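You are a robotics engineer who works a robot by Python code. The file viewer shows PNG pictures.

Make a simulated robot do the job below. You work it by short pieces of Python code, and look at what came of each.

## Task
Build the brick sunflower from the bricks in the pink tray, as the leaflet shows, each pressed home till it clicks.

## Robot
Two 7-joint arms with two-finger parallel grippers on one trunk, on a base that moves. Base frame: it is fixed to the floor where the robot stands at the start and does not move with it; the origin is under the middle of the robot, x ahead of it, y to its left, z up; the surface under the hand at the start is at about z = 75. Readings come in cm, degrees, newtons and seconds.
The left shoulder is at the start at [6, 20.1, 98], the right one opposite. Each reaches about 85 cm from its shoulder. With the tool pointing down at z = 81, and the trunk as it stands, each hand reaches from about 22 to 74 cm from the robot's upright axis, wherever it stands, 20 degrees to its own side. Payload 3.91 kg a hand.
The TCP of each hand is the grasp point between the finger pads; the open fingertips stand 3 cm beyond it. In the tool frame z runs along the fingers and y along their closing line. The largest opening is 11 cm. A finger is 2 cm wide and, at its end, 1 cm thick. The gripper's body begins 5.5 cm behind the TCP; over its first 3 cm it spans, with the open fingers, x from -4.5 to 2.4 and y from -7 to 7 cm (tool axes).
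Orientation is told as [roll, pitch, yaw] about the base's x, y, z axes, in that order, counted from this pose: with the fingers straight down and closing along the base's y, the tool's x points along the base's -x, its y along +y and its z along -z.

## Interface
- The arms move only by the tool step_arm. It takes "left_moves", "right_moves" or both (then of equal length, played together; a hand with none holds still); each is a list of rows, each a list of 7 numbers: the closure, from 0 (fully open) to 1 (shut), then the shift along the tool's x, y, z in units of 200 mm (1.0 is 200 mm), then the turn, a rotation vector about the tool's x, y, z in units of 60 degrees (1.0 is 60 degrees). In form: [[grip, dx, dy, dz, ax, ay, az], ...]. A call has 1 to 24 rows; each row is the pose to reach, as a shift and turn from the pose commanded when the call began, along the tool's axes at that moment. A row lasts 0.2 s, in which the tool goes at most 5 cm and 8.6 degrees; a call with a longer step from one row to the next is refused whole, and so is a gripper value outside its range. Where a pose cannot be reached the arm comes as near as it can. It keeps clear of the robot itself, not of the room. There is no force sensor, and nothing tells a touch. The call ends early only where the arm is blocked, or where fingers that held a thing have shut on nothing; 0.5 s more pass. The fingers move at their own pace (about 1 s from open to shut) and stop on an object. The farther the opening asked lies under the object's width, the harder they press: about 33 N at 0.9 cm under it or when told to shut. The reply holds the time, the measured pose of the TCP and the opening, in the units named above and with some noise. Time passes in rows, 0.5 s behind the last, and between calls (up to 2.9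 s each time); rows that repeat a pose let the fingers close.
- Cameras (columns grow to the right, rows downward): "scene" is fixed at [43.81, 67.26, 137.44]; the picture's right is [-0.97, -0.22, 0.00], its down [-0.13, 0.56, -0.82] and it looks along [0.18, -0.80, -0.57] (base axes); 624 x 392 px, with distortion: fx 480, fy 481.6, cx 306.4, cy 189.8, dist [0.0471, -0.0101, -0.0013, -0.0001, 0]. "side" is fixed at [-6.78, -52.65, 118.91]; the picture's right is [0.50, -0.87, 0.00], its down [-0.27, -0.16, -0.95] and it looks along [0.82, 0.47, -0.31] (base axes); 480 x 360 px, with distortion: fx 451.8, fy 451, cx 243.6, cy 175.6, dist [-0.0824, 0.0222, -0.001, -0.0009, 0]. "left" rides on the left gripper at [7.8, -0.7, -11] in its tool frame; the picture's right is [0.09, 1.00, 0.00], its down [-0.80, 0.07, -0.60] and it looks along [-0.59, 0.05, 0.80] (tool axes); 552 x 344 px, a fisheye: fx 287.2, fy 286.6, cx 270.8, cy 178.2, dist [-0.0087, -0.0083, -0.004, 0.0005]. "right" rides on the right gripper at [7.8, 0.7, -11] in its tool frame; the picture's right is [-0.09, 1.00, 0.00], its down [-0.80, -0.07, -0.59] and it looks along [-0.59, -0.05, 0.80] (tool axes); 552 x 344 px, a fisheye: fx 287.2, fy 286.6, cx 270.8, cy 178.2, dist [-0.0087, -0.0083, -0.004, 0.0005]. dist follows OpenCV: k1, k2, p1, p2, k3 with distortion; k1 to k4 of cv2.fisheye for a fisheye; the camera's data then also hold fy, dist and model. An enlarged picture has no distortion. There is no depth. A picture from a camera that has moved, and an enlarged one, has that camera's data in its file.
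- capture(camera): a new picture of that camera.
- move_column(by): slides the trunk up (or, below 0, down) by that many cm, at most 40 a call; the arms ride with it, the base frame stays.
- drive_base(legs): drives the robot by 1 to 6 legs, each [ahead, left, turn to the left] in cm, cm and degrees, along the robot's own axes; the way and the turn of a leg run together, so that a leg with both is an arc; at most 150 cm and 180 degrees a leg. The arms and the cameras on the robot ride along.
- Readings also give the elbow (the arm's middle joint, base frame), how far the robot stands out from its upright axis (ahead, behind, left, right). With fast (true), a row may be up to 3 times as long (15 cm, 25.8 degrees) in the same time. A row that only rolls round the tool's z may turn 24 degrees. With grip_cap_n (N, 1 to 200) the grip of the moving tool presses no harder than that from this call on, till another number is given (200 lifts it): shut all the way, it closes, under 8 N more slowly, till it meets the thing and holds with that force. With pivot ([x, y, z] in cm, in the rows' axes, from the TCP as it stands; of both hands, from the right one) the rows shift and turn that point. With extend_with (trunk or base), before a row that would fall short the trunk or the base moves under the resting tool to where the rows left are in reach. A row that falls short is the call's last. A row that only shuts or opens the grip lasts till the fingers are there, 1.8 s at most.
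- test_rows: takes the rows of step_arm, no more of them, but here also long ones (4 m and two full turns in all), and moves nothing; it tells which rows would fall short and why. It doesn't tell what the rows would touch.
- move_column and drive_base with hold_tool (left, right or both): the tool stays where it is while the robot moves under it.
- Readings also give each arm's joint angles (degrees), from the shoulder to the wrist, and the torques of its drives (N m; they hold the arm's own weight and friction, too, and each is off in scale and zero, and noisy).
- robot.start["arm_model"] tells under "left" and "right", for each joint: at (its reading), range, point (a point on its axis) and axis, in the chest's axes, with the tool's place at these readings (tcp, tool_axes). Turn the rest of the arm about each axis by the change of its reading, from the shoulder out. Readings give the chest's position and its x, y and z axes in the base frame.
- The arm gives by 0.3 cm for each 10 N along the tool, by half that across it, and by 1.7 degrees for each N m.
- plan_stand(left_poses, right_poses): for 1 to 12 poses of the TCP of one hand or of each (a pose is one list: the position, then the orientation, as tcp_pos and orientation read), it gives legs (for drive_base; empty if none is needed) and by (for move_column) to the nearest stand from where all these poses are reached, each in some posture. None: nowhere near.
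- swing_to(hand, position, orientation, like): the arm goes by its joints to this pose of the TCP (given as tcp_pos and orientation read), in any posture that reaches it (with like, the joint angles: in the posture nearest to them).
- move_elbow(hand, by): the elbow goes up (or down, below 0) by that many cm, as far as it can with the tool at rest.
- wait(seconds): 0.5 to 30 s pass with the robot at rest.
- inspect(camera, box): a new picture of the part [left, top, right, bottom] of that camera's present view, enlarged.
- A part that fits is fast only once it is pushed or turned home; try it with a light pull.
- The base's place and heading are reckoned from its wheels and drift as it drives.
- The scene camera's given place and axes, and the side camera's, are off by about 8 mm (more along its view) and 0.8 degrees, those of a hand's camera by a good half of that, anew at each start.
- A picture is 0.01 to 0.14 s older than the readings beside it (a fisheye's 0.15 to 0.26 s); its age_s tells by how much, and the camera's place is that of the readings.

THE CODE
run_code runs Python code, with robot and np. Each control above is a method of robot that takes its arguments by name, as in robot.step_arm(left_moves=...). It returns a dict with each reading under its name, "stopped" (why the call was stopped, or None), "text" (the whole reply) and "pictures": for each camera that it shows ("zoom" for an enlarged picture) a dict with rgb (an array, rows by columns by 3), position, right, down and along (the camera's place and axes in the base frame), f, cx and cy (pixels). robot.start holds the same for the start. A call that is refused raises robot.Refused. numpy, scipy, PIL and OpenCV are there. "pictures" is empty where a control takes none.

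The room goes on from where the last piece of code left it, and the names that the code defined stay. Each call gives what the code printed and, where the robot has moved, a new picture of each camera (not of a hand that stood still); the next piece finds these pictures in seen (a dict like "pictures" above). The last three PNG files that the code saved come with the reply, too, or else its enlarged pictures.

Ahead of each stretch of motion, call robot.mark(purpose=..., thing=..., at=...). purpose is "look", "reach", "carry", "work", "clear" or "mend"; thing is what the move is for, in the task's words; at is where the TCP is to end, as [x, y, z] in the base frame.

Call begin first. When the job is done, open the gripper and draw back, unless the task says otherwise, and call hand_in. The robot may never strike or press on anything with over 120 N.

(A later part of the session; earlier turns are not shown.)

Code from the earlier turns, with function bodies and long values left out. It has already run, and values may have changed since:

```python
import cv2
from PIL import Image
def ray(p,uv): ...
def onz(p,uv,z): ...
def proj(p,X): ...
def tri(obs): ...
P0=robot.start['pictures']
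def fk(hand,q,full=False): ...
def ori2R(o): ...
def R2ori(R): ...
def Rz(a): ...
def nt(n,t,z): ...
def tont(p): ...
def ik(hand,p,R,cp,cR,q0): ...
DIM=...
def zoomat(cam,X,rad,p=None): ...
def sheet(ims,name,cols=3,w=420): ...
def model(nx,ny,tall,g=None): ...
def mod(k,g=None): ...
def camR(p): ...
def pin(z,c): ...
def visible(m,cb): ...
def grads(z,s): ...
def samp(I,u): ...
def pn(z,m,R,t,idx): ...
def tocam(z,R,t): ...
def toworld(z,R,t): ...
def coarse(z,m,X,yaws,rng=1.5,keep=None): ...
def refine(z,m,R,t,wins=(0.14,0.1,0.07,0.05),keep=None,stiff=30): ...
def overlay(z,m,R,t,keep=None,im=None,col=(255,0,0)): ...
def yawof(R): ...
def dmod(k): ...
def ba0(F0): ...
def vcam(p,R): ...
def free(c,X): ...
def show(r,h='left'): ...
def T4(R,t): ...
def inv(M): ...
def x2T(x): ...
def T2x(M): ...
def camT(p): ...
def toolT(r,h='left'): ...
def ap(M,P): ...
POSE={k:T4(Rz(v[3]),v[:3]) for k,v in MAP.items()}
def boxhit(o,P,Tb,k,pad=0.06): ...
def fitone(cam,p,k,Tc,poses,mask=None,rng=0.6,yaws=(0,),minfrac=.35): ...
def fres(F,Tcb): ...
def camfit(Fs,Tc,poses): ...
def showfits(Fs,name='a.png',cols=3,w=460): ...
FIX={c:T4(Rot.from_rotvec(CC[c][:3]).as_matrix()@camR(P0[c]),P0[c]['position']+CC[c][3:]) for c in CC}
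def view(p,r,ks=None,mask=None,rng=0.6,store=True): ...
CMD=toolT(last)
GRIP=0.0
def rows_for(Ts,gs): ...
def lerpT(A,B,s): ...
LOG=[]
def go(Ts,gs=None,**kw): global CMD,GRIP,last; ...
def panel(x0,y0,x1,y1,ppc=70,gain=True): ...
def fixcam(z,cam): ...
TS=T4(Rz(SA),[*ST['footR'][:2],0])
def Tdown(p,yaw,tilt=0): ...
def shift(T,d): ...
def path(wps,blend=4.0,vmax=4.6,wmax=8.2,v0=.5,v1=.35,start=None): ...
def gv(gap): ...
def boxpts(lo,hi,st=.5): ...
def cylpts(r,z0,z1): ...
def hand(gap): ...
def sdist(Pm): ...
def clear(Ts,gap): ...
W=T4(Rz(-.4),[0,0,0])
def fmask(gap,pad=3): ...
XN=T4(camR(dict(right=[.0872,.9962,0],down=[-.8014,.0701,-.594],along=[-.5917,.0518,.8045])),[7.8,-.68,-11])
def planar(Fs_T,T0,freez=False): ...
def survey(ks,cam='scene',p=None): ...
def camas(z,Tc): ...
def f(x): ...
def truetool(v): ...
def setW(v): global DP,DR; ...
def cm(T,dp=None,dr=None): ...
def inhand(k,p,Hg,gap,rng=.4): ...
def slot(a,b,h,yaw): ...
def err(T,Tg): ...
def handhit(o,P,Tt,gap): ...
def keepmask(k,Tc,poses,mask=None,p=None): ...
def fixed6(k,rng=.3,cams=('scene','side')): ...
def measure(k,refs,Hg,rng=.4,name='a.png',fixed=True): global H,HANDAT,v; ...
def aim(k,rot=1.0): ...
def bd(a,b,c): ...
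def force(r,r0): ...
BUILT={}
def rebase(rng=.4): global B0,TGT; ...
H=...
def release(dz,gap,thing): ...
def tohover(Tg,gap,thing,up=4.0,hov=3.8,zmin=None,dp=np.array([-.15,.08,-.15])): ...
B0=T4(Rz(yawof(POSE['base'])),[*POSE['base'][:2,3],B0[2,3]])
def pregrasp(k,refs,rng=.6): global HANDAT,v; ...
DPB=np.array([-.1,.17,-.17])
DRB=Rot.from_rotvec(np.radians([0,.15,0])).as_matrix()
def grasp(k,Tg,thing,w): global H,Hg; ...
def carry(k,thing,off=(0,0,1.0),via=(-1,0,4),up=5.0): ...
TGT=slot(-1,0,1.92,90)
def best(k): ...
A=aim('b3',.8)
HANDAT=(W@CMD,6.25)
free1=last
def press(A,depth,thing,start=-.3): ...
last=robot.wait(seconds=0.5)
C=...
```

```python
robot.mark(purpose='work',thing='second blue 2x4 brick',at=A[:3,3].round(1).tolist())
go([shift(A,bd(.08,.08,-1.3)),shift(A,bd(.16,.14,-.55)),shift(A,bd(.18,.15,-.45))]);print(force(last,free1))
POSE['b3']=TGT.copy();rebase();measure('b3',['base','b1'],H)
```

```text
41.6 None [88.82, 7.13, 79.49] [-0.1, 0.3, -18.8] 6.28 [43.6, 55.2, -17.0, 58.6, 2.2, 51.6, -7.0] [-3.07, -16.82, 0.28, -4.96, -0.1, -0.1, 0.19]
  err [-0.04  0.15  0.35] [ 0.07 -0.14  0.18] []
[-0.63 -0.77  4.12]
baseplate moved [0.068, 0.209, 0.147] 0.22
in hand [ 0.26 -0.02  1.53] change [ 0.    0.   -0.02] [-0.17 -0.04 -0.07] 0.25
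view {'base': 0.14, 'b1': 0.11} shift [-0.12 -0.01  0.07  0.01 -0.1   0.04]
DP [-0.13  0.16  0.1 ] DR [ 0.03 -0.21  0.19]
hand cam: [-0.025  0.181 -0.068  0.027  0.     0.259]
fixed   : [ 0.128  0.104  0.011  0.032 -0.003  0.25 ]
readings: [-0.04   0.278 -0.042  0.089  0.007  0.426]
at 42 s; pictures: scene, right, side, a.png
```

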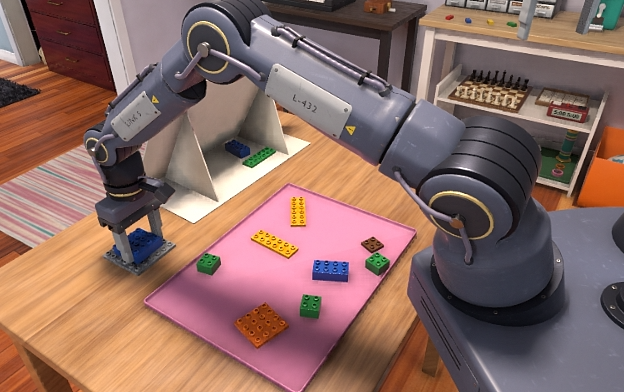

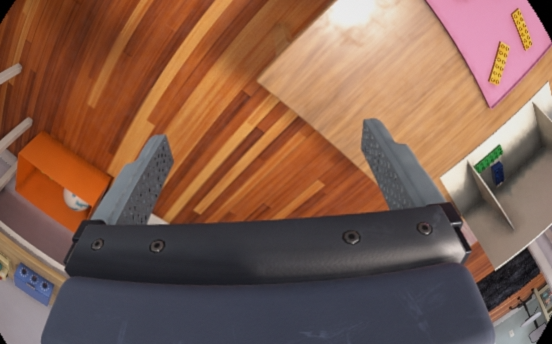

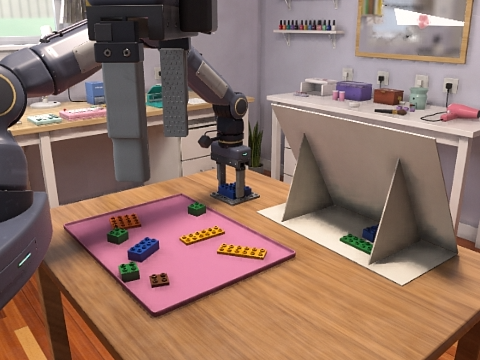

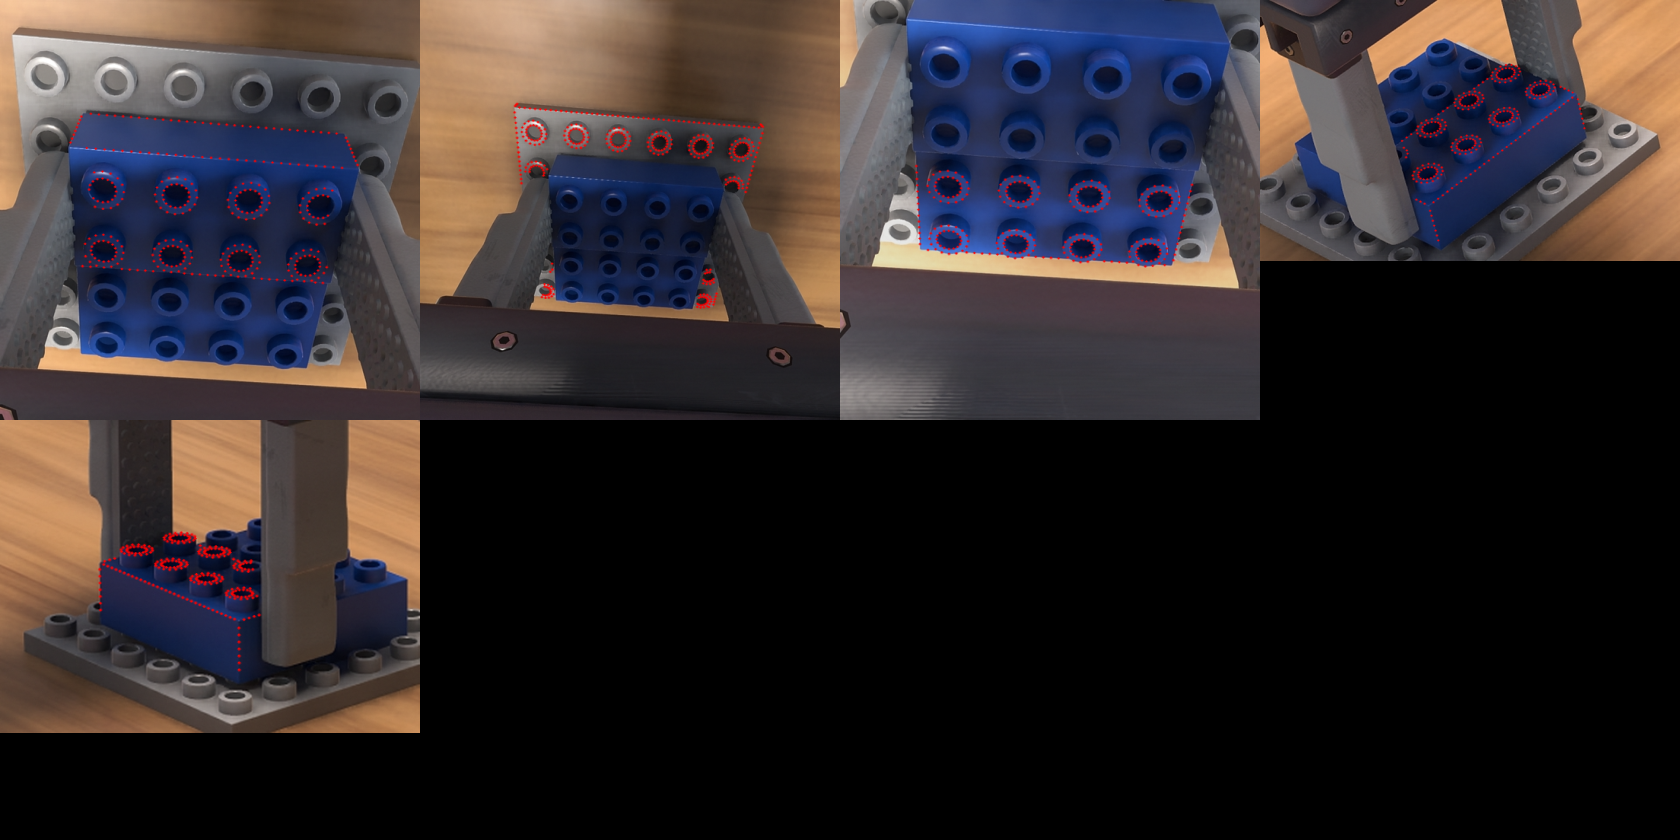

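```python
C=CMD.copy()
go([shift(C,bd(-.03,0,-.45)),shift(C,bd(-.06,0,-.9)),shift(C,bd(-.09,0,-1.25)),shift(C,bd(-.09,0,-1.3))]);print(force(last,free1))
POSE['b3']=TGT.copy();rebase();measure('b3',['base','b1'],H)
```

```text
42.7 None [88.91, 7.1, 79.08] [-0.1, 0.1, -18.9] 6.28 [43.8, 55.9, -17.0, 58.1, 2.3, 51.2, -6.9] [-1.74, -6.54, 1.99, -1.45, 0.28, -0.52, -0.11]
  err [0.14 0.09 1.24] [ 0.   -0.33  0.08] []
[-2.88  1.3  23.29]
baseplate moved [0.004, 0.005, -0.013] 0.23
in hand [ 0.27 -0.02  1.53] change [0. 0. 0.] [0.03 0.1  0.01] 0.24
view {'base': 0.14, 'b1': 0.13} shift [-0.02 -0.05 -0.02 -0.06 -0.15  0.12]
DP [-0.05  0.15  1.13] DR [-0.1  -0.48  0.21]
hand cam: [-0.093 -0.02  -0.047  0.014  0.    -0.013]
fixed   : [ 0.102 -0.169  0.079  0.021  0.    -0.025]
readings: [-0.046  0.082 -0.107  0.133  0.046  0.135]
at 43 s; pictures: scene, side, a.png
```

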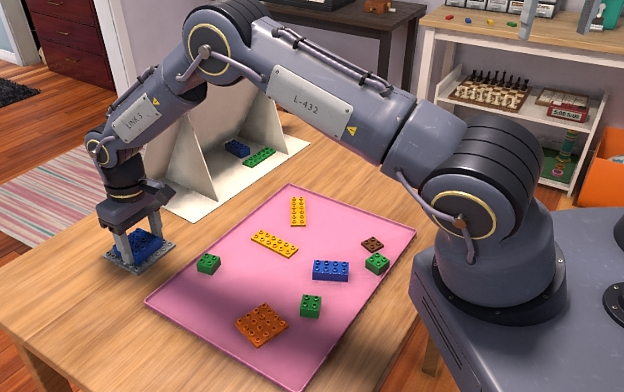

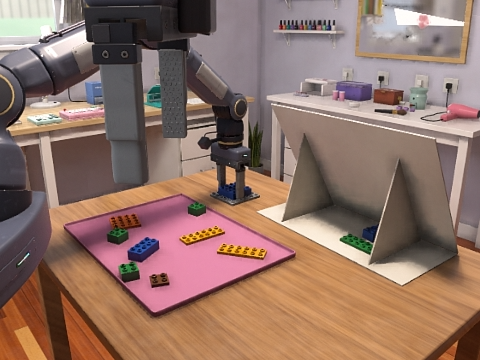

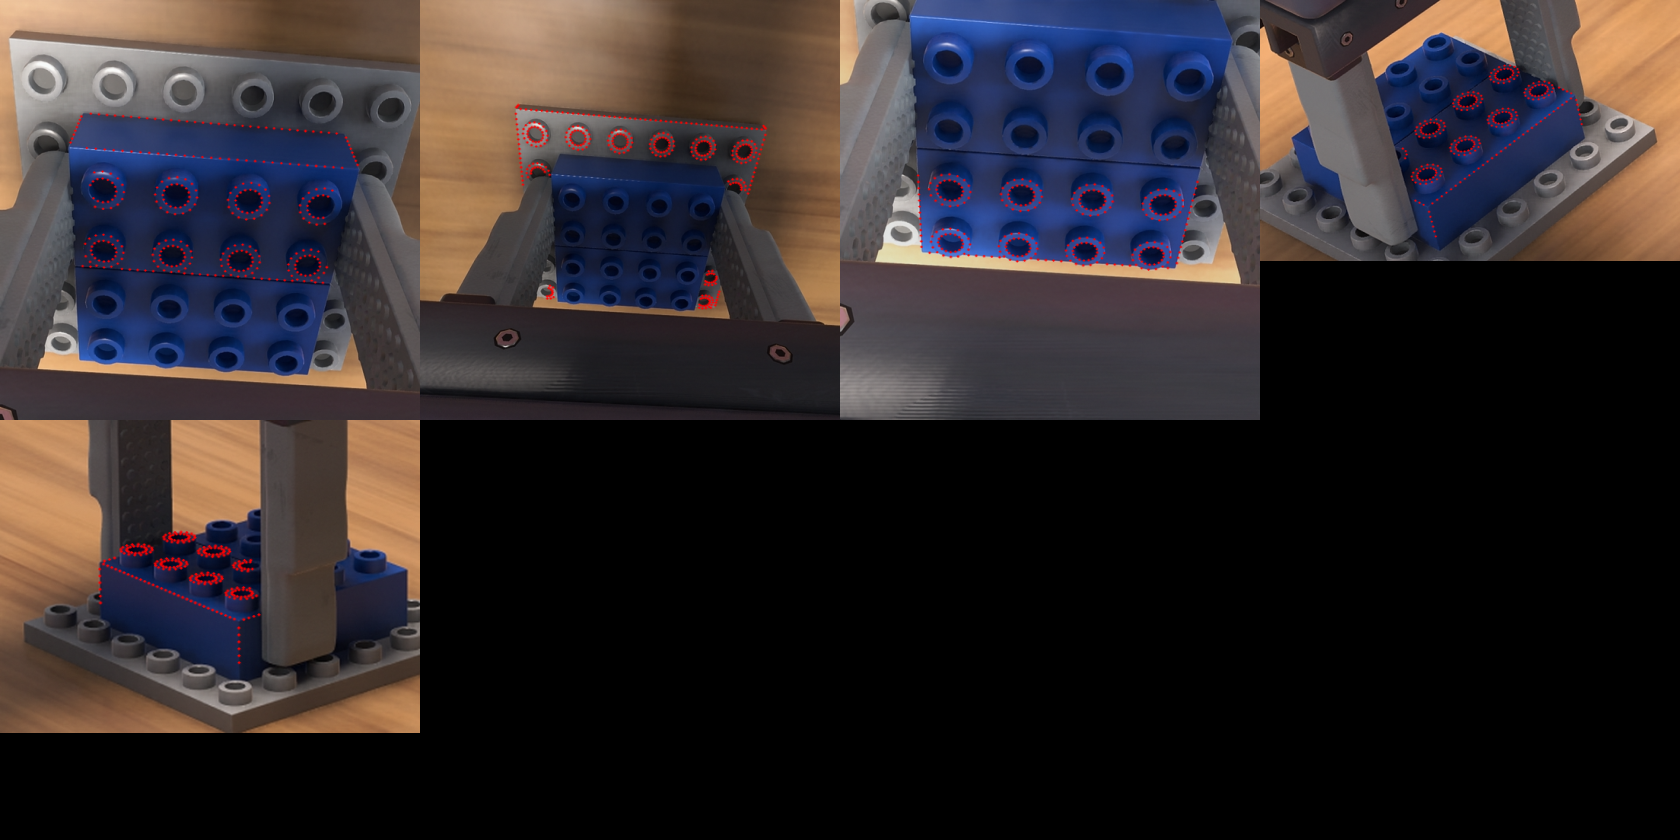

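```python
def pull(k,thing,seat,refs,h=.4):
    """seat: commanded pose at which the brick is seated with no force"""
    global HANDAT,LIFT
    robot.mark(purpose='work',thing=thing,at=shift(seat,[0,0,h])[:3,3].round(1).tolist())
    go([shift(seat,[0,0,-.25]),shift(seat,[0,0,h-.08]),shift(seat,[0,0,h])])
    BUILT[k]=inv(B0)@TGT;sv={j:POSE[j].copy() for j in ['base']+list(BUILT)};sv[k]=TGT.copy()
    for j in sv: POSE[j]=shift(sv[j],[0,0,h])
    HANDAT=(POSE[k]@inv(H),last['left_finger_gap']);Fs=[];es={}
    for j in [k]+refs:
        T,F=fixed6(j,.35);Fs+=F
        if T is not None:
            es[j]=err(T,sv[j])
            with np.printoptions(precision=3):print(j,es[j])
    showfits(Fs,'a.png',4,420)
    for j in sv: POSE[j]=sv[j]
    LIFT=es['base'][5];return es
SEAT=shift(CMD,bd(.06,0,1.29));es=pull('b3','second blue 2x4 brick',SEAT,['base'])
```

```text
43.6 None [88.75, 7.09, 79.7] [-0.2, 0.4, -18.9] 6.26 [43.5, 54.9, -17.0, 59.0, 2.2, 51.6, -6.9] [-3.87, -19.35, 0.69, -5.53, 0.01, 0.0, 0.16]
  err [-0.08  0.1   0.17] [ 0.   -0.01  0.08] []
b3 [ 0.056  0.307  0.008 -0.065 -0.094  0.417]
base [ 0.019  0.296  0.027 -0.078 -0.103  0.411]
at 44 s; pictures: scene, left, side, a.png
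```

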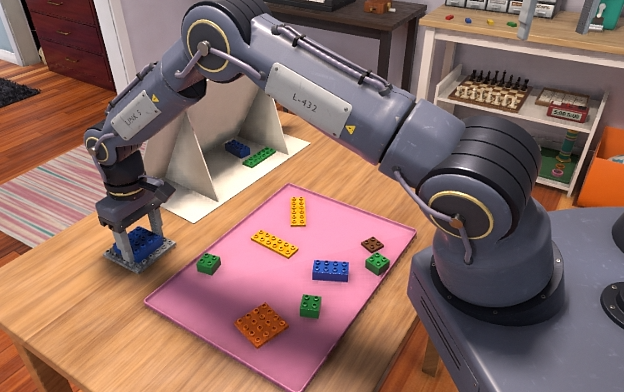

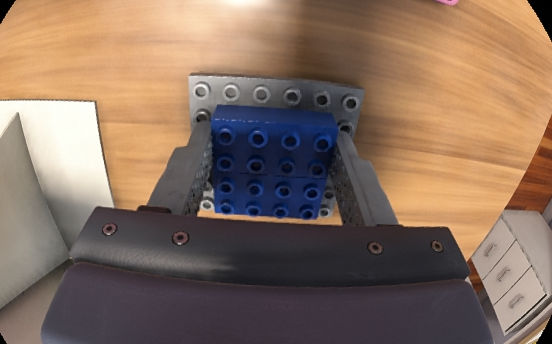

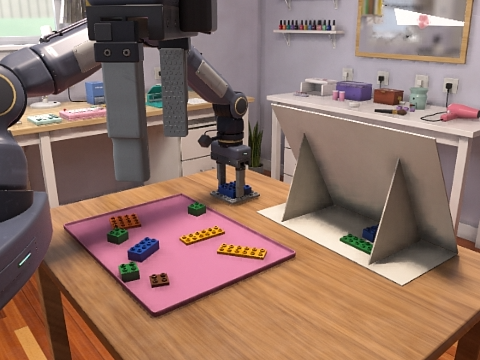

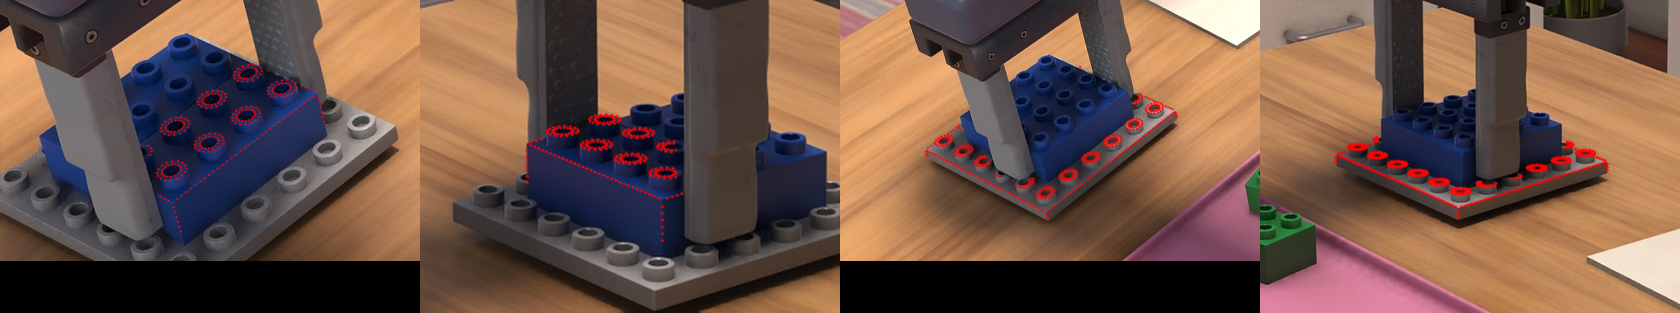

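```python
CAMB=ap(XN,boxpts([-1.7,-1.7,-.2],[1.7,1.7,0])[:0].tolist()+boxpts([-1.6,-1.6,-3.2],[1.6,1.6,0]).tolist())
def hand(gap):
    g=gap/2
    return dict(fl=np.r_[boxpts([-1,g,.8],[1,g+1.05,3],.25),boxpts([-1.1,g,-3.3],[1.1,g+1.5,.8]),boxpts([-1.4,g,-5.5],[1.4,g+1.6,-3.3])],fr=np.r_[boxpts([-1,-g-1.05,.8],[1,-g,3],.25),boxpts([-1.1,-g-1.5,-3.3],[1.1,-g,.8]),boxpts([-1.4,-g-1.6,-5.5],[1.4,-g,-3.3])],
      body=np.r_[boxpts([-2.4,-5.9,-10],[2.4,5.9,-4.8]),boxpts([-4.5,-2,-10],[-2.4,2,-5.5])],cam=CAMB,wrist=np.r_[cylpts(3.8,-15,-10),cylpts(6.0,-25,-15)])
def tiltgrasp(Tb,k,tilt,along=0,low=.75,yaw=None):
    T=Tdown([0,0,0],yawof(Tb) if yaw is None else yaw,tilt);d=Rz(yawof(Tb) if yaw is None else yaw)[:,0]
    T[:3,3]=Tb[:3,3]+d*along+[0,0,-DIM[k][2]+low]-T[:3,:3]@[1,0,3];return T
cp=np.array(last['chest position']);cR=np.array(last['chest axes']).T;qn=np.array(last['left_joint angles'])
for th in(30,35,40,45):
    for al in(-.15,-.7):
        T=inv(W)@tiltgrasp(POSE['b4'],'b4',th,al)
        print(th,al,clear([T],5.4),'cam z',ap(T,CAMB)[:,2].min().round(1),ik('left',T[:3,3],T[:3,:3],cp,cR,qn)[0])
for b in(-1,1):
    T=inv(W)@tiltgrasp(slot(0,b,3.84,0),'b4',38,-.15);print(b,clear([T],5.4),ik('left',T[:3,3],T[:3,:3],cp,cR,qn)[0])
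Tt=W@CMD;ims=[]
for cam in('scene','side'):
    z=zoomat(cam,ap(camT(P0[cam])@inv(FIX[cam])@Tt,[0,0,-11]),16,P0[cam]);im=cv2.resize((255*(z['rgb']/255)**.6).astype(np.uint8),None,fx=2,fy=2,interpolation=cv2.INTER_CUBIC)
    for k,P in hand(6.3).items():
        u=(pin(z,ap(inv(FIX[cam])@Tt,P))*2).astype(np.int32);cv2.polylines(im,[cv2.convexHull(u)],True,(0,255,255),1)
    ims.append(im)
Image.fromarray(ims[0]).save('b.png');Image.fromarray(ims[1]).save('c.png')
```

```text
30 -0.15 {'fl': 2.4, 'fr': 2.1, 'body': -0.1, 'cam': 7.3, 'wrist': -0.0} cam z 83.1 [ 12.01  83.47 -27.46  25.63  -4.19  38.28  23.75]
30 -0.7 {'fl': 2.9, 'fr': 2.2, 'body': 0.1, 'cam': 7.7, 'wrist': -0.1} cam z 83.1 [ 10.91  82.05 -28.17  29.45  -3.73  36.23  23.99]
35 -0.15 {'fl': 2.9, 'fr': 2.2, 'body': 0.4, 'cam': 7.7, 'wrist': -0.1} cam z 81.9 [  8.38  81.4  -33.01  35.47  -1.93  27.49  26.15]
35 -0.7 {'fl': 3.4, 'fr': 2.3, 'body': 0.9, 'cam': 8.1, 'wrist': 0.4} cam z 81.9 [  7.3   80.53 -33.87  38.32  -1.04  25.94  26.05]
40 -0.15 {'fl': 3.0, 'fr': 2.2, 'body': 0.9, 'cam': 7.8, 'wrist': 1.6} cam z 80.6 [  4.56  81.55 -40.09  42.42   3.41  18.22  27.04]
40 -0.7 {'fl': 3.4, 'fr': 2.3, 'body': 1.0, 'cam': 8.2, 'wrist': 2.0} cam z 80.6 [  3.5   80.99 -40.85  44.83   4.74  16.93  26.41]
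45 -0.15 {'fl': 3.0, 'fr': 2.3, 'body': 1.0, 'cam': 7.9, 'wrist': 3.2} cam z 79.3 [  0.91  83.26 -47.25  47.65  11.89  10.09  25.38]
45 -0.7 {'fl': 3.5, 'fr': 2.4, 'body': 1.1, 'cam': 8.3, 'wrist': 3.7} cam z 79.3 [ -0.05  82.82 -47.55  49.8   13.38   8.94  24.24]
-1 {'fl': 17.3, 'fr': 12.7, 'body': 11.3, 'cam': 21.2, 'wrist': 11.5} [ 44.31  44.17 -11.24  93.46  -0.76 -10.69  -6.93]
1 {'fl': 19.9, 'fr': 14.6, 'body': 13.0, 'cam': 23.0, 'wrist': 13.6} [52.28 43.23 -5.5  92.52 -5.16 -9.61 -8.12]
at 44 s; pictures: b.png, c.png
```

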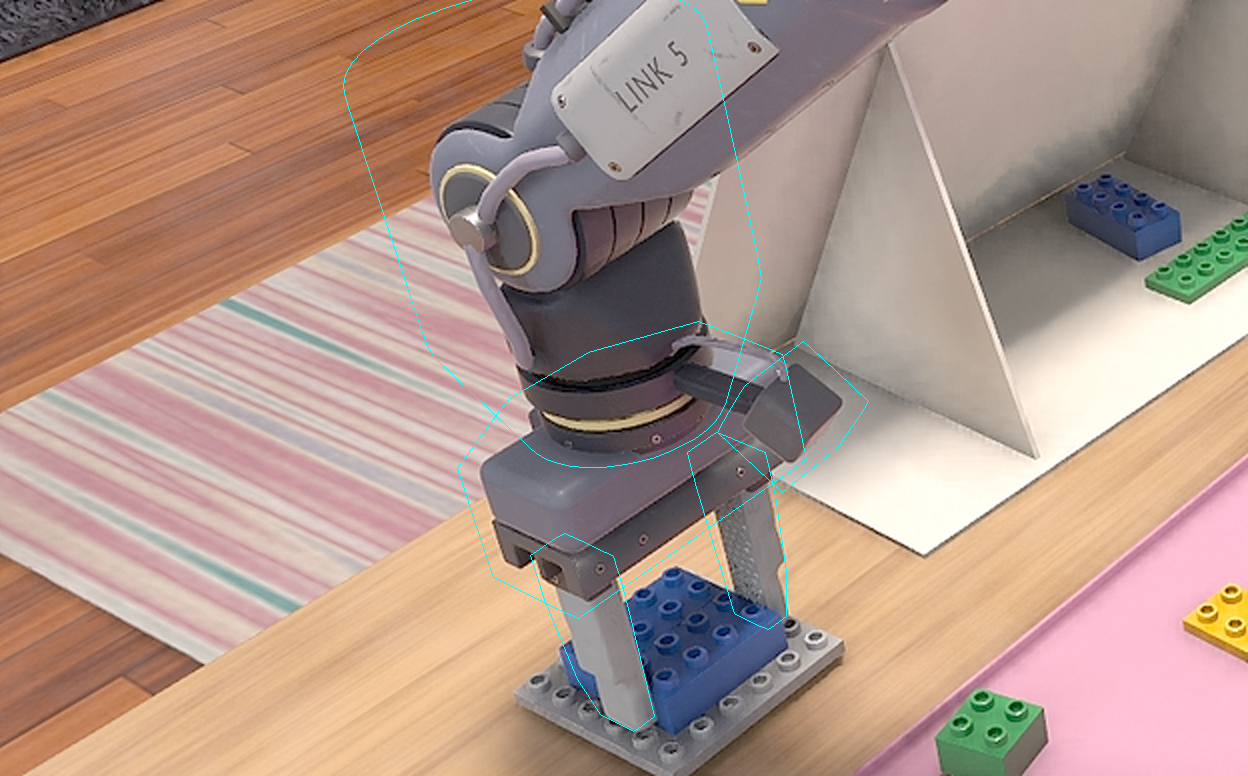

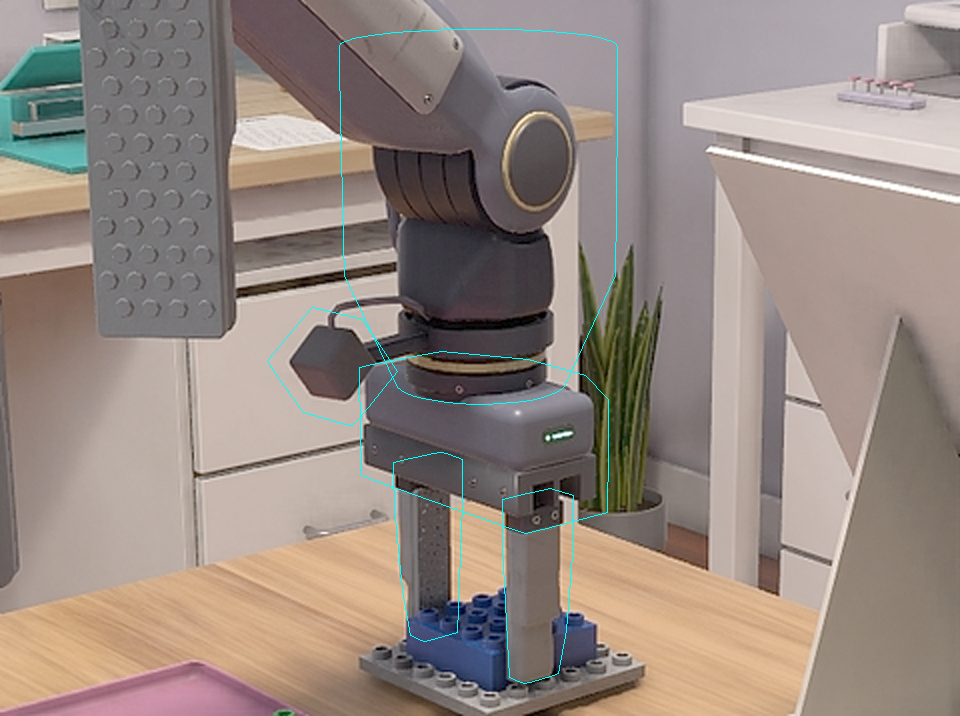

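```python
Tg=tiltgrasp(POSE['b4'],'b4',42,-.3,.75);db4=POSE['b4'][:3,0];dp0=np.array([-.1,.1,-.15]);I3=np.eye(3)
Tpre=cm(shift(Tg,-5*db4+[0,0,1.9]),dp0,I3);Tpp=cm(shift(Tg,-19*db4+[0,0,5.5]),dp0,I3)
S=shift(CMD,[0,0,-LIFT-.03]);U=shift(S,[0,0,4.5])
M=lerpT(U,Tpp,.45);M[:3,3]=ap(inv(W)@TS,[-10,37,85])
Ts=path([U,M,Tpp,Tpre],blend=[1.5,8,7],start=S,v1=.25);gs=[gv(7.8)]*3+[gv(5.4)]*(len(Ts)-3)
print(len(Ts),clear(Ts[:5],7.8),clear(Ts,5.4),min(ap(T,[1,0,3])[2] for T in Ts[3:-4]))
t=robot.test_rows(left_moves=rows_for(Ts,gs))['text'];print(t)
assert t.startswith('every') and min(clear(Ts,5.4).values())>1.5
release(LIFT+.03,7.8,'second blue 2x4 brick')
robot.mark(purpose='reach',thing='blue 2x4 brick under the leaflet stand',at=cm(Tg,dp0,I3)[:3,3].round(1).tolist())
go(Ts,gs);HANDAT=(W@CMD,5.4);rebase()
pregrasp('b4',['gp'])
```

```text
15 {'fl': 15.0, 'fr': 9.7, 'body': 7.4, 'cam': 15.0, 'wrist': 5.8} {'fl': 6.2, 'fr': 3.0, 'body': 1.7, 'cam': 12.3, 'wrist': 5.5} 80.59700583453007
every row is in reach
44.7 None [88.78, 7.25, 79.12] [-0.2, 0.5, -18.9] 7.86 [43.7, 55.7, -16.9, 58.3, 2.3, 51.6, -7.0] [-4.18, -18.82, 0.71, -5.74, 0.07, 0.15, 0.17]
  err [-0.05  0.26  0.03] [0.04 0.08 0.08] []
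48.7 None [78.9, -29.76, 80.91] [-0.1, -41.9, -31.5] 5.48 [-5.8, 75.3, -45.8, 64.6, 19.0, 6.1, 16.1] [-6.44, -18.55, -1.78, -5.6, -0.05, -0.61, 0.14]
  err [0.18 0.12 0.06] [-0.01  0.12  0.19] []
baseplate moved [0.023, -0.055, -0.075] 0.18
b4 [-0.  0.] -0.03 0.24 | 
view {'b4': 0.27, 'gp': 0.19} shift [ 0.08 -0.17 -0.16 -0.06 -0.1  -0.  ]
DP [ 0.02  0.09 -0.11] DR [-0.14  0.29  0.12]
at 49 s; pictures: scene, left, side, a.png
```

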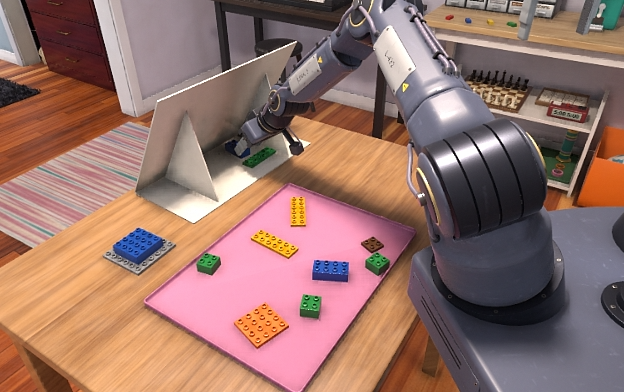

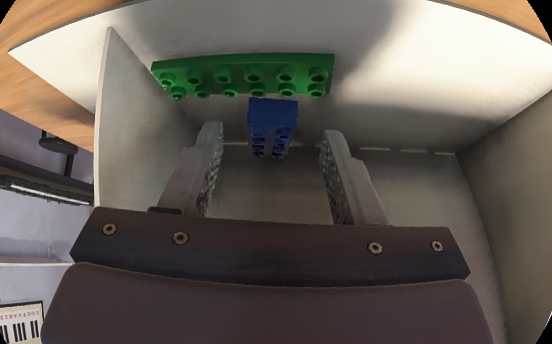

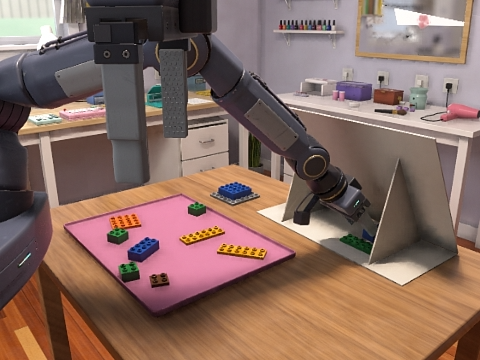

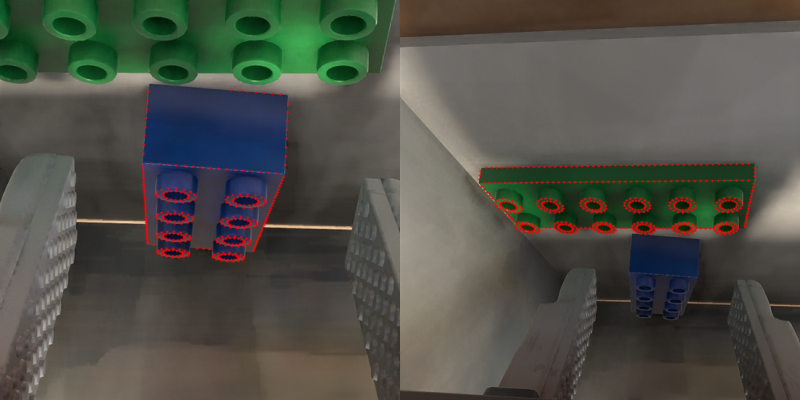

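```python
Ts=path([cm(shift(Tg,-1.5*db4+[0,0,1.0])),cm(Tg)],blend=1.5,vmax=2.0,v1=.3);print(len(Ts),clear(Ts,5.4))
robot.mark(purpose='reach',thing='blue 2x4 brick under the leaflet stand',at=Ts[-1][:3,3].round(1).tolist())
r=go(Ts+[Ts[-1]],[GRIP]*len(Ts)+[1.0]);Hg=inv(Tg)@POSE['b4']
TGT=POSE['b4'].copy();measure('b4',['gp'],Hg)
```

```text
5 {'fl': 3.0, 'fr': 2.2, 'body': 0.9, 'cam': 7.9, 'wrist': 2.3}
51.0 None [82.99, -32.42, 78.91] [0.5, -42.0, -32.2] 3.05 [1.3, 82.8, -47.9, 46.0, 19.0, 14.7, 18.0] [-6.95, -19.6, -1.95, -6.01, -0.02, -0.69, 0.19]
  err [0.14 0.08 0.  ] [0.17 0.09 0.01] []
in hand [ 0.   -0.02  2.21] change [ 0.01 -0.02 -0.12] [ 0.08  0.16 -0.33] 0.3
view {'gp': 0.21} shift [-0.64  0.26  0.08 -0.07 -0.26  0.01]
DP [-0.01  0.12 -0.03] DR [ 0.02 -0.42  0.09]
hand cam: [ 0.152 -0.405  0.167 -0.107  0.032  0.171]
fixed   : [ 0.194  0.082  0.018 -0.026 -0.012  0.101]
readings: [ 0.126  0.182 -0.013 -0.043  0.038  0.229]
at 51 s; pictures: scene, left, side, a.png
```

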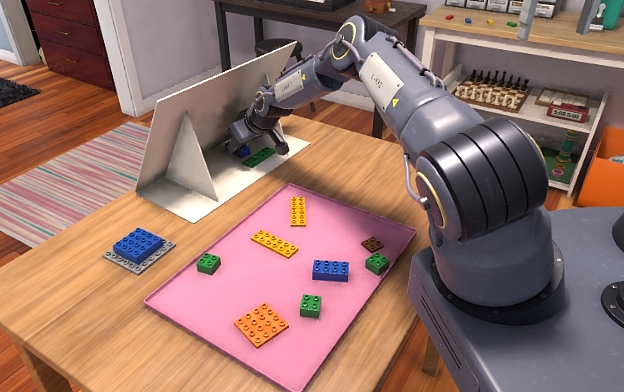

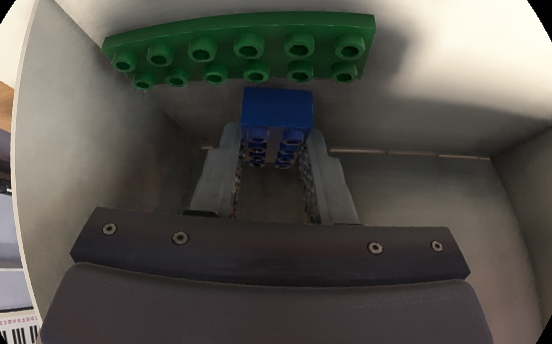

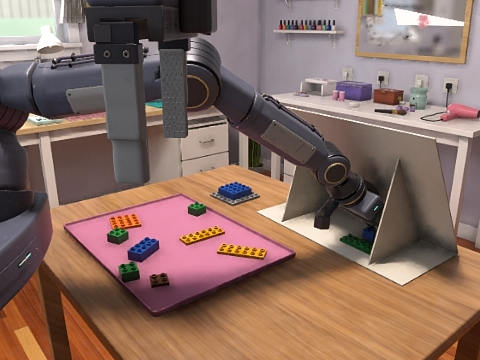

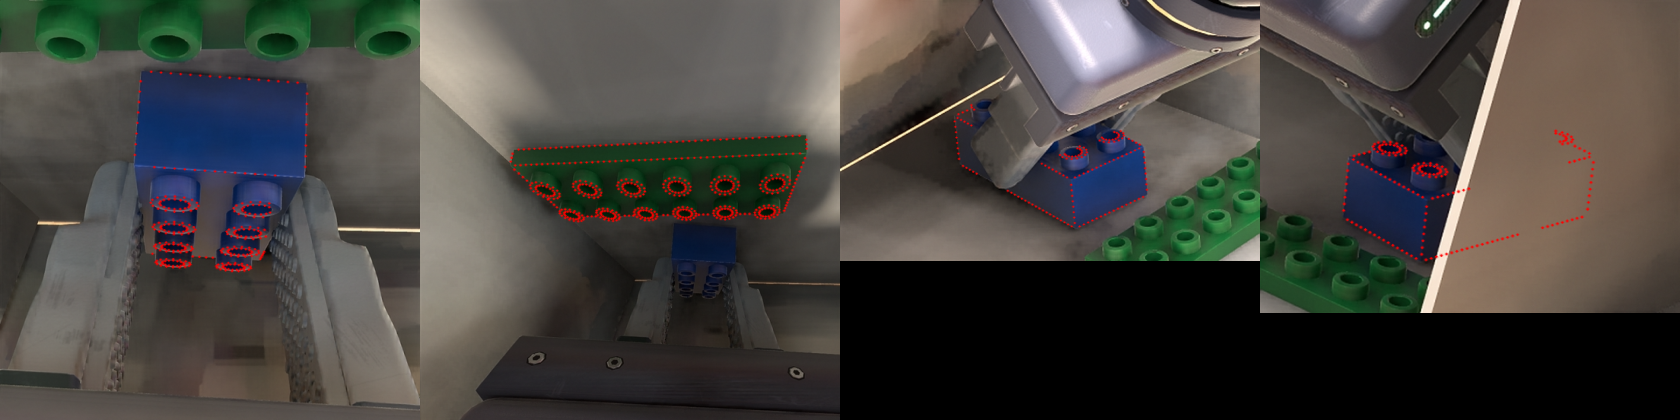

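```python
TGT=slot(0,-1,3.84,0)
Tp=cm(TGT@inv(H),DPB,DRB);Th=shift(Tp,[0,0,.95])
O1=shift(CMD,-.9*db4+[0,0,2.0]);O2=shift(CMD,-21*db4+[0,0,6.5])
M=lerpT(O2,Th,.7);M[:3,3]=ap(inv(W)@TS,[-11.5,40,86])
Ts=path([O1,O2,M,shift(Th,[0,0,2.2]),shift(Th,[0,0,.2])],blend=[1.0,6,7,1.8],v0=.3,v1=.22)+[shift(Th,[0,0,.05]),Th]
BP=ap(H,boxpts([-3.2,-1.6,-1.92],[3.2,1.6,.45]))
cb=min(sdist(ap(W@T,BP)).min() for T in Ts);c=clear(Ts,3.1);t=robot.test_rows(left_moves=rows_for(Ts,[1]*len(Ts)))['text'];print(len(Ts),c,cb,t)
print([(ap(inv(TS)@W@T,BP).min(0)[[0,2]]).round(1).tolist() for T in Ts[:4]])
assert t.startswith('every') and min(c.values())>.8 and cb>.6
robot.mark(purpose='carry',thing='third blue 2x4 brick',at=Tp[:3,3].round(1).tolist());go(Ts,1.0)
measure('b4',['base','b1','b3'],H)
```

```text
19 {'fl': 3.0, 'fr': 3.4, 'body': 1.0, 'cam': 8.6, 'wrist': 2.2} 1.3431283582115139 every row is in reach
[[7.4, 76.6], [5.2, 77.8], [1.3, 78.7], [-3.1, 79.6]]
55.6 None [88.08, 5.66, 82.15] [0.4, -41.9, -19.3] 3.05 [31.2, 46.5, -30.3, 96.6, -26.3, -19.4, 28.4] [-4.15, -14.96, -0.66, -3.81, 0.19, -0.72, 0.18]
  err [-0.07  0.2   0.02] [0.1  0.39 0.08] []
in hand [ 0.03 -0.01  2.19] change [ 0.02  0.   -0.02] [-0.04  0.14  0.06] 0.31
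view {'base': 0.18, 'b1': 0.16, 'b3': 0.31} shift [-0.05 -0.01  0.15  0.1  -0.02 -0.13]
DP [-0.06  0.19 -0.06] DR [0.03 0.33 0.05]
hand cam: [ 0.04   0.319  0.032 -0.004  0.031  1.055]
fixed   : [-0.164  0.301  0.132 -0.021 -0.092  1.016]
readings: [-0.011  0.382  0.064  0.054 -0.012  1.086]
at 56 s; pictures: scene, left, side, a.png
```

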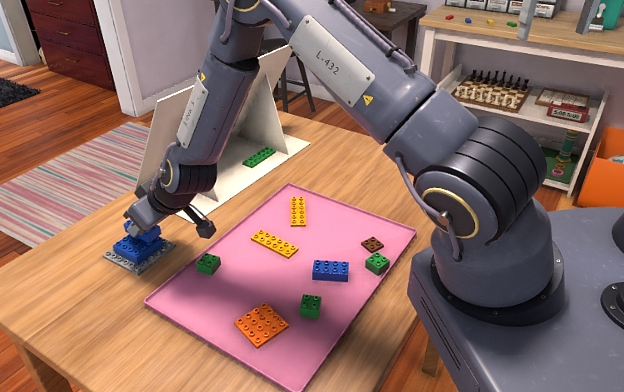

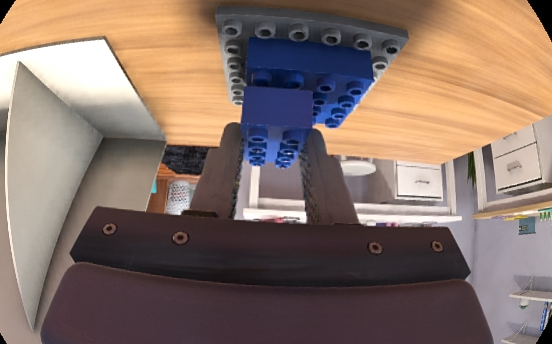

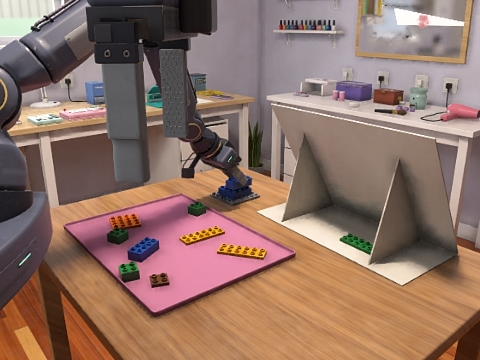

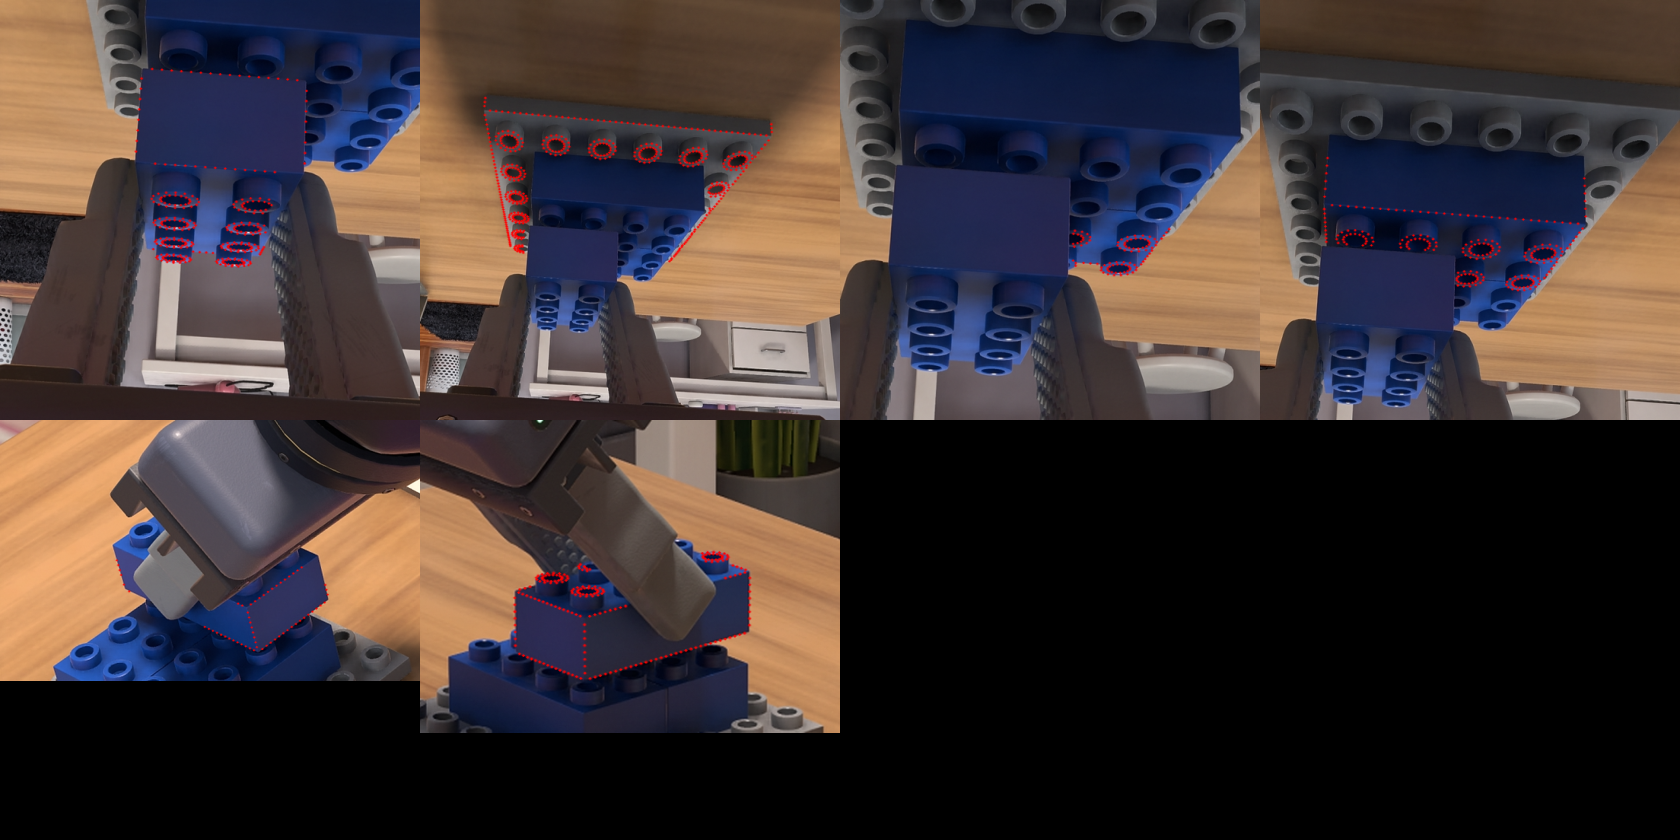

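```python
def touch(k,thing,refs,bias=(0.015,0),hs=None,rot=.8):
    global A,free1,HANDAT
    e=best(k);print(e);free1=last;A=shift(aim(k,rot),bd(*bias,0))
    robot.mark(purpose='carry',thing=thing,at=A[:3,3].round(1).tolist())
    hs=hs or [h for h in(.8,.6,.45,.3,.15,.05) if h<e[5]-.08]
    go([shift(A,[0,0,h]) for h in hs]);print('force',force(last,free1))
    POSE[k]=shift(TGT,[0,0,.33]);HANDAT=(POSE[k]@inv(H),last['left_finger_gap']);rebase();measure(k,refs,H)
touch('b4','third blue 2x4 brick',['base','b1','b3'])
```

```text
[-0.02  0.31  0.06 -0.01 -0.03  1.04]
57.0 None [88.19, 5.71, 81.46] [0.6, -42.5, -19.5] 3.05 [31.0, 48.1, -31.0, 96.2, -25.1, -21.0, 27.9] [-3.03, -11.87, -0.48, -2.71, 0.08, 0.0, 0.12]
  err [0.01 0.23 0.32] [0.1  0.02 0.07] []
force [-1.91 -0.51  6.91]
baseplate moved [0.052, 0.007, 0.115] 0.2
in hand [ 0.02 -0.02  2.21] change [-0.01 -0.    0.02] [ 0.03 -0.01 -0.01] 0.28
view {'base': 0.18, 'b1': 0.22, 'b3': 0.29} shift [ 0.12  0.21  0.07 -0.07 -0.08  0.02]
DP [-0.1   0.13  0.23] DR [0.19 0.05 0.24]
hand cam: [ 0.278 -0.151  0.04  -0.021 -0.007  0.351]
fixed   : [ 0.075 -0.189 -0.06   0.002 -0.01   0.326]
readings: [ 0.193 -0.25  -0.136  0.018  0.068  0.453]
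at 57 s; pictures: scene, left, side, a.png
```

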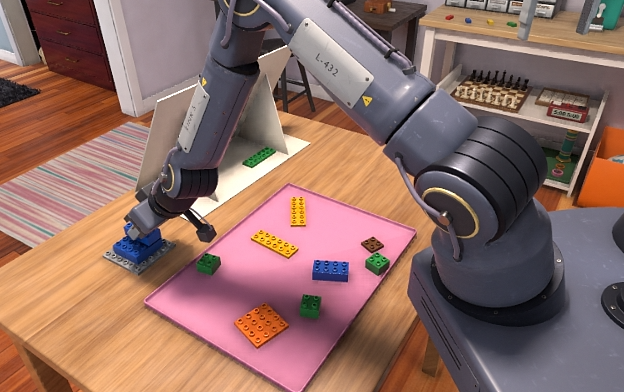

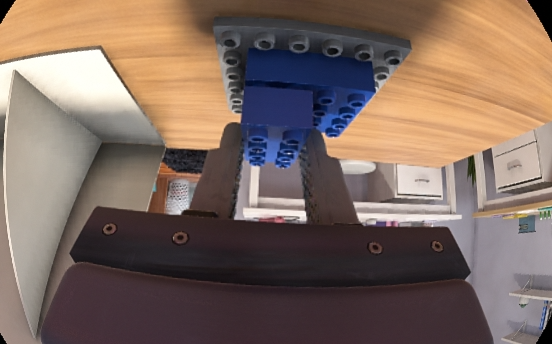

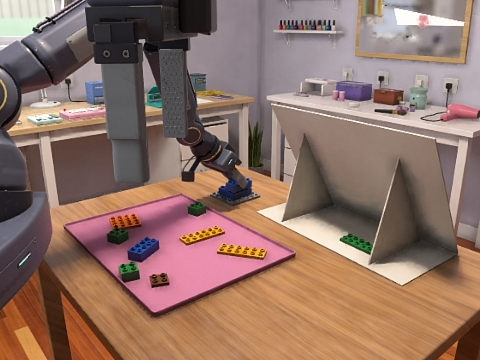

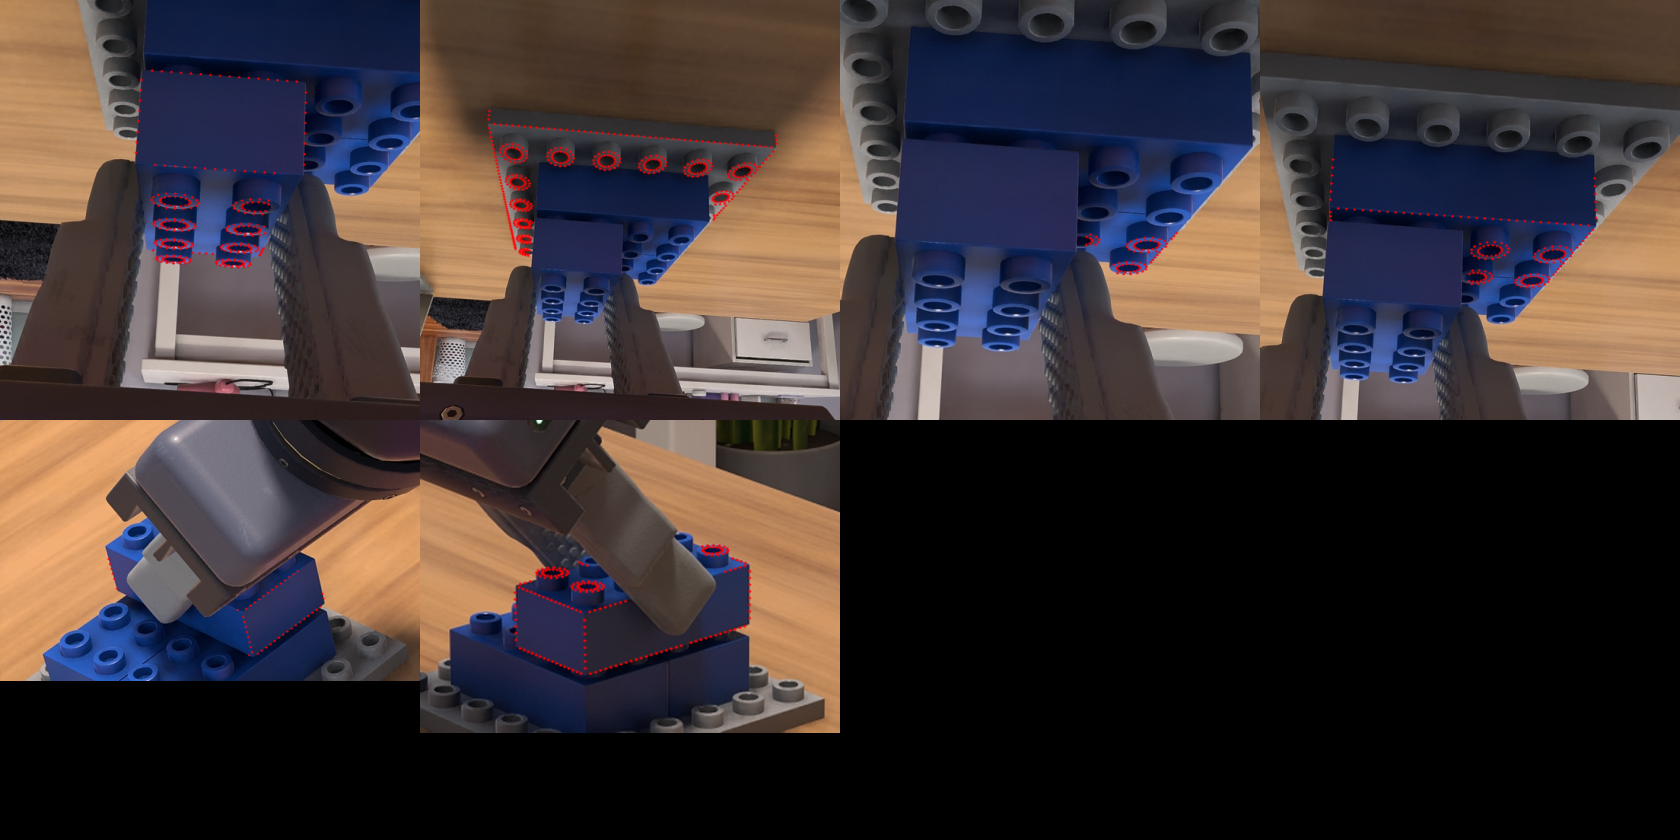

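```python
def press(k,thing,refs,depth=1.3,lat=(.07,0)):
    global HANDAT
    robot.mark(purpose='work',thing=thing,at=A[:3,3].round(1).tolist())
    hs=[-.3*depth,-.65*depth,-.96*depth,-depth]
    go([shift(A,bd(lat[0]*h,lat[1]*h,h)) for h in hs]);print('force',force(last,free1))
    POSE[k]=TGT.copy();HANDAT=(POSE[k]@inv(H),last['left_finger_gap']);rebase();measure(k,refs,H)
    return err(POSE[k],TGT)
e=press('b4','third blue 2x4 brick',['base','b1','b3'],1.25,(.12,0))
```

```text
58.0 None [88.1, 5.55, 81.18] [0.7, -43.5, -19.4] 3.05 [30.9, 49.3, -31.6, 96.1, -23.9, -22.7, 27.5] [-1.45, -1.5, 2.4, 1.75, -0.48, 2.18, 0.23]
  err [0.06 0.02 1.34] [-0.16 -0.95  0.24] []
force [-5.12  1.58 27.48]
baseplate moved [-0.005, 0.001, -0.06] 0.19
in hand [ 0.04 -0.02  2.18] change [ 0.02 -0.   -0.04] [ 0.03  0.21 -0.04] 0.39
view {'base': 0.18, 'b1': 0.19, 'b3': 0.27} shift [ 0.06  0.04 -0.05  0.06 -0.03 -0.11]
DP [-0.01  0.1   1.21] DR [-0.21 -0.84  0.18]
hand cam: [ 0.148 -0.913  0.053 -0.081 -0.008  0.076]
fixed   : [ 0.012 -1.02   0.197  0.01   0.035  0.016]
readings: [ 0.207 -0.984  0.06   0.029 -0.064  0.153]
at 58 s; pictures: scene, left, side, a.png
```

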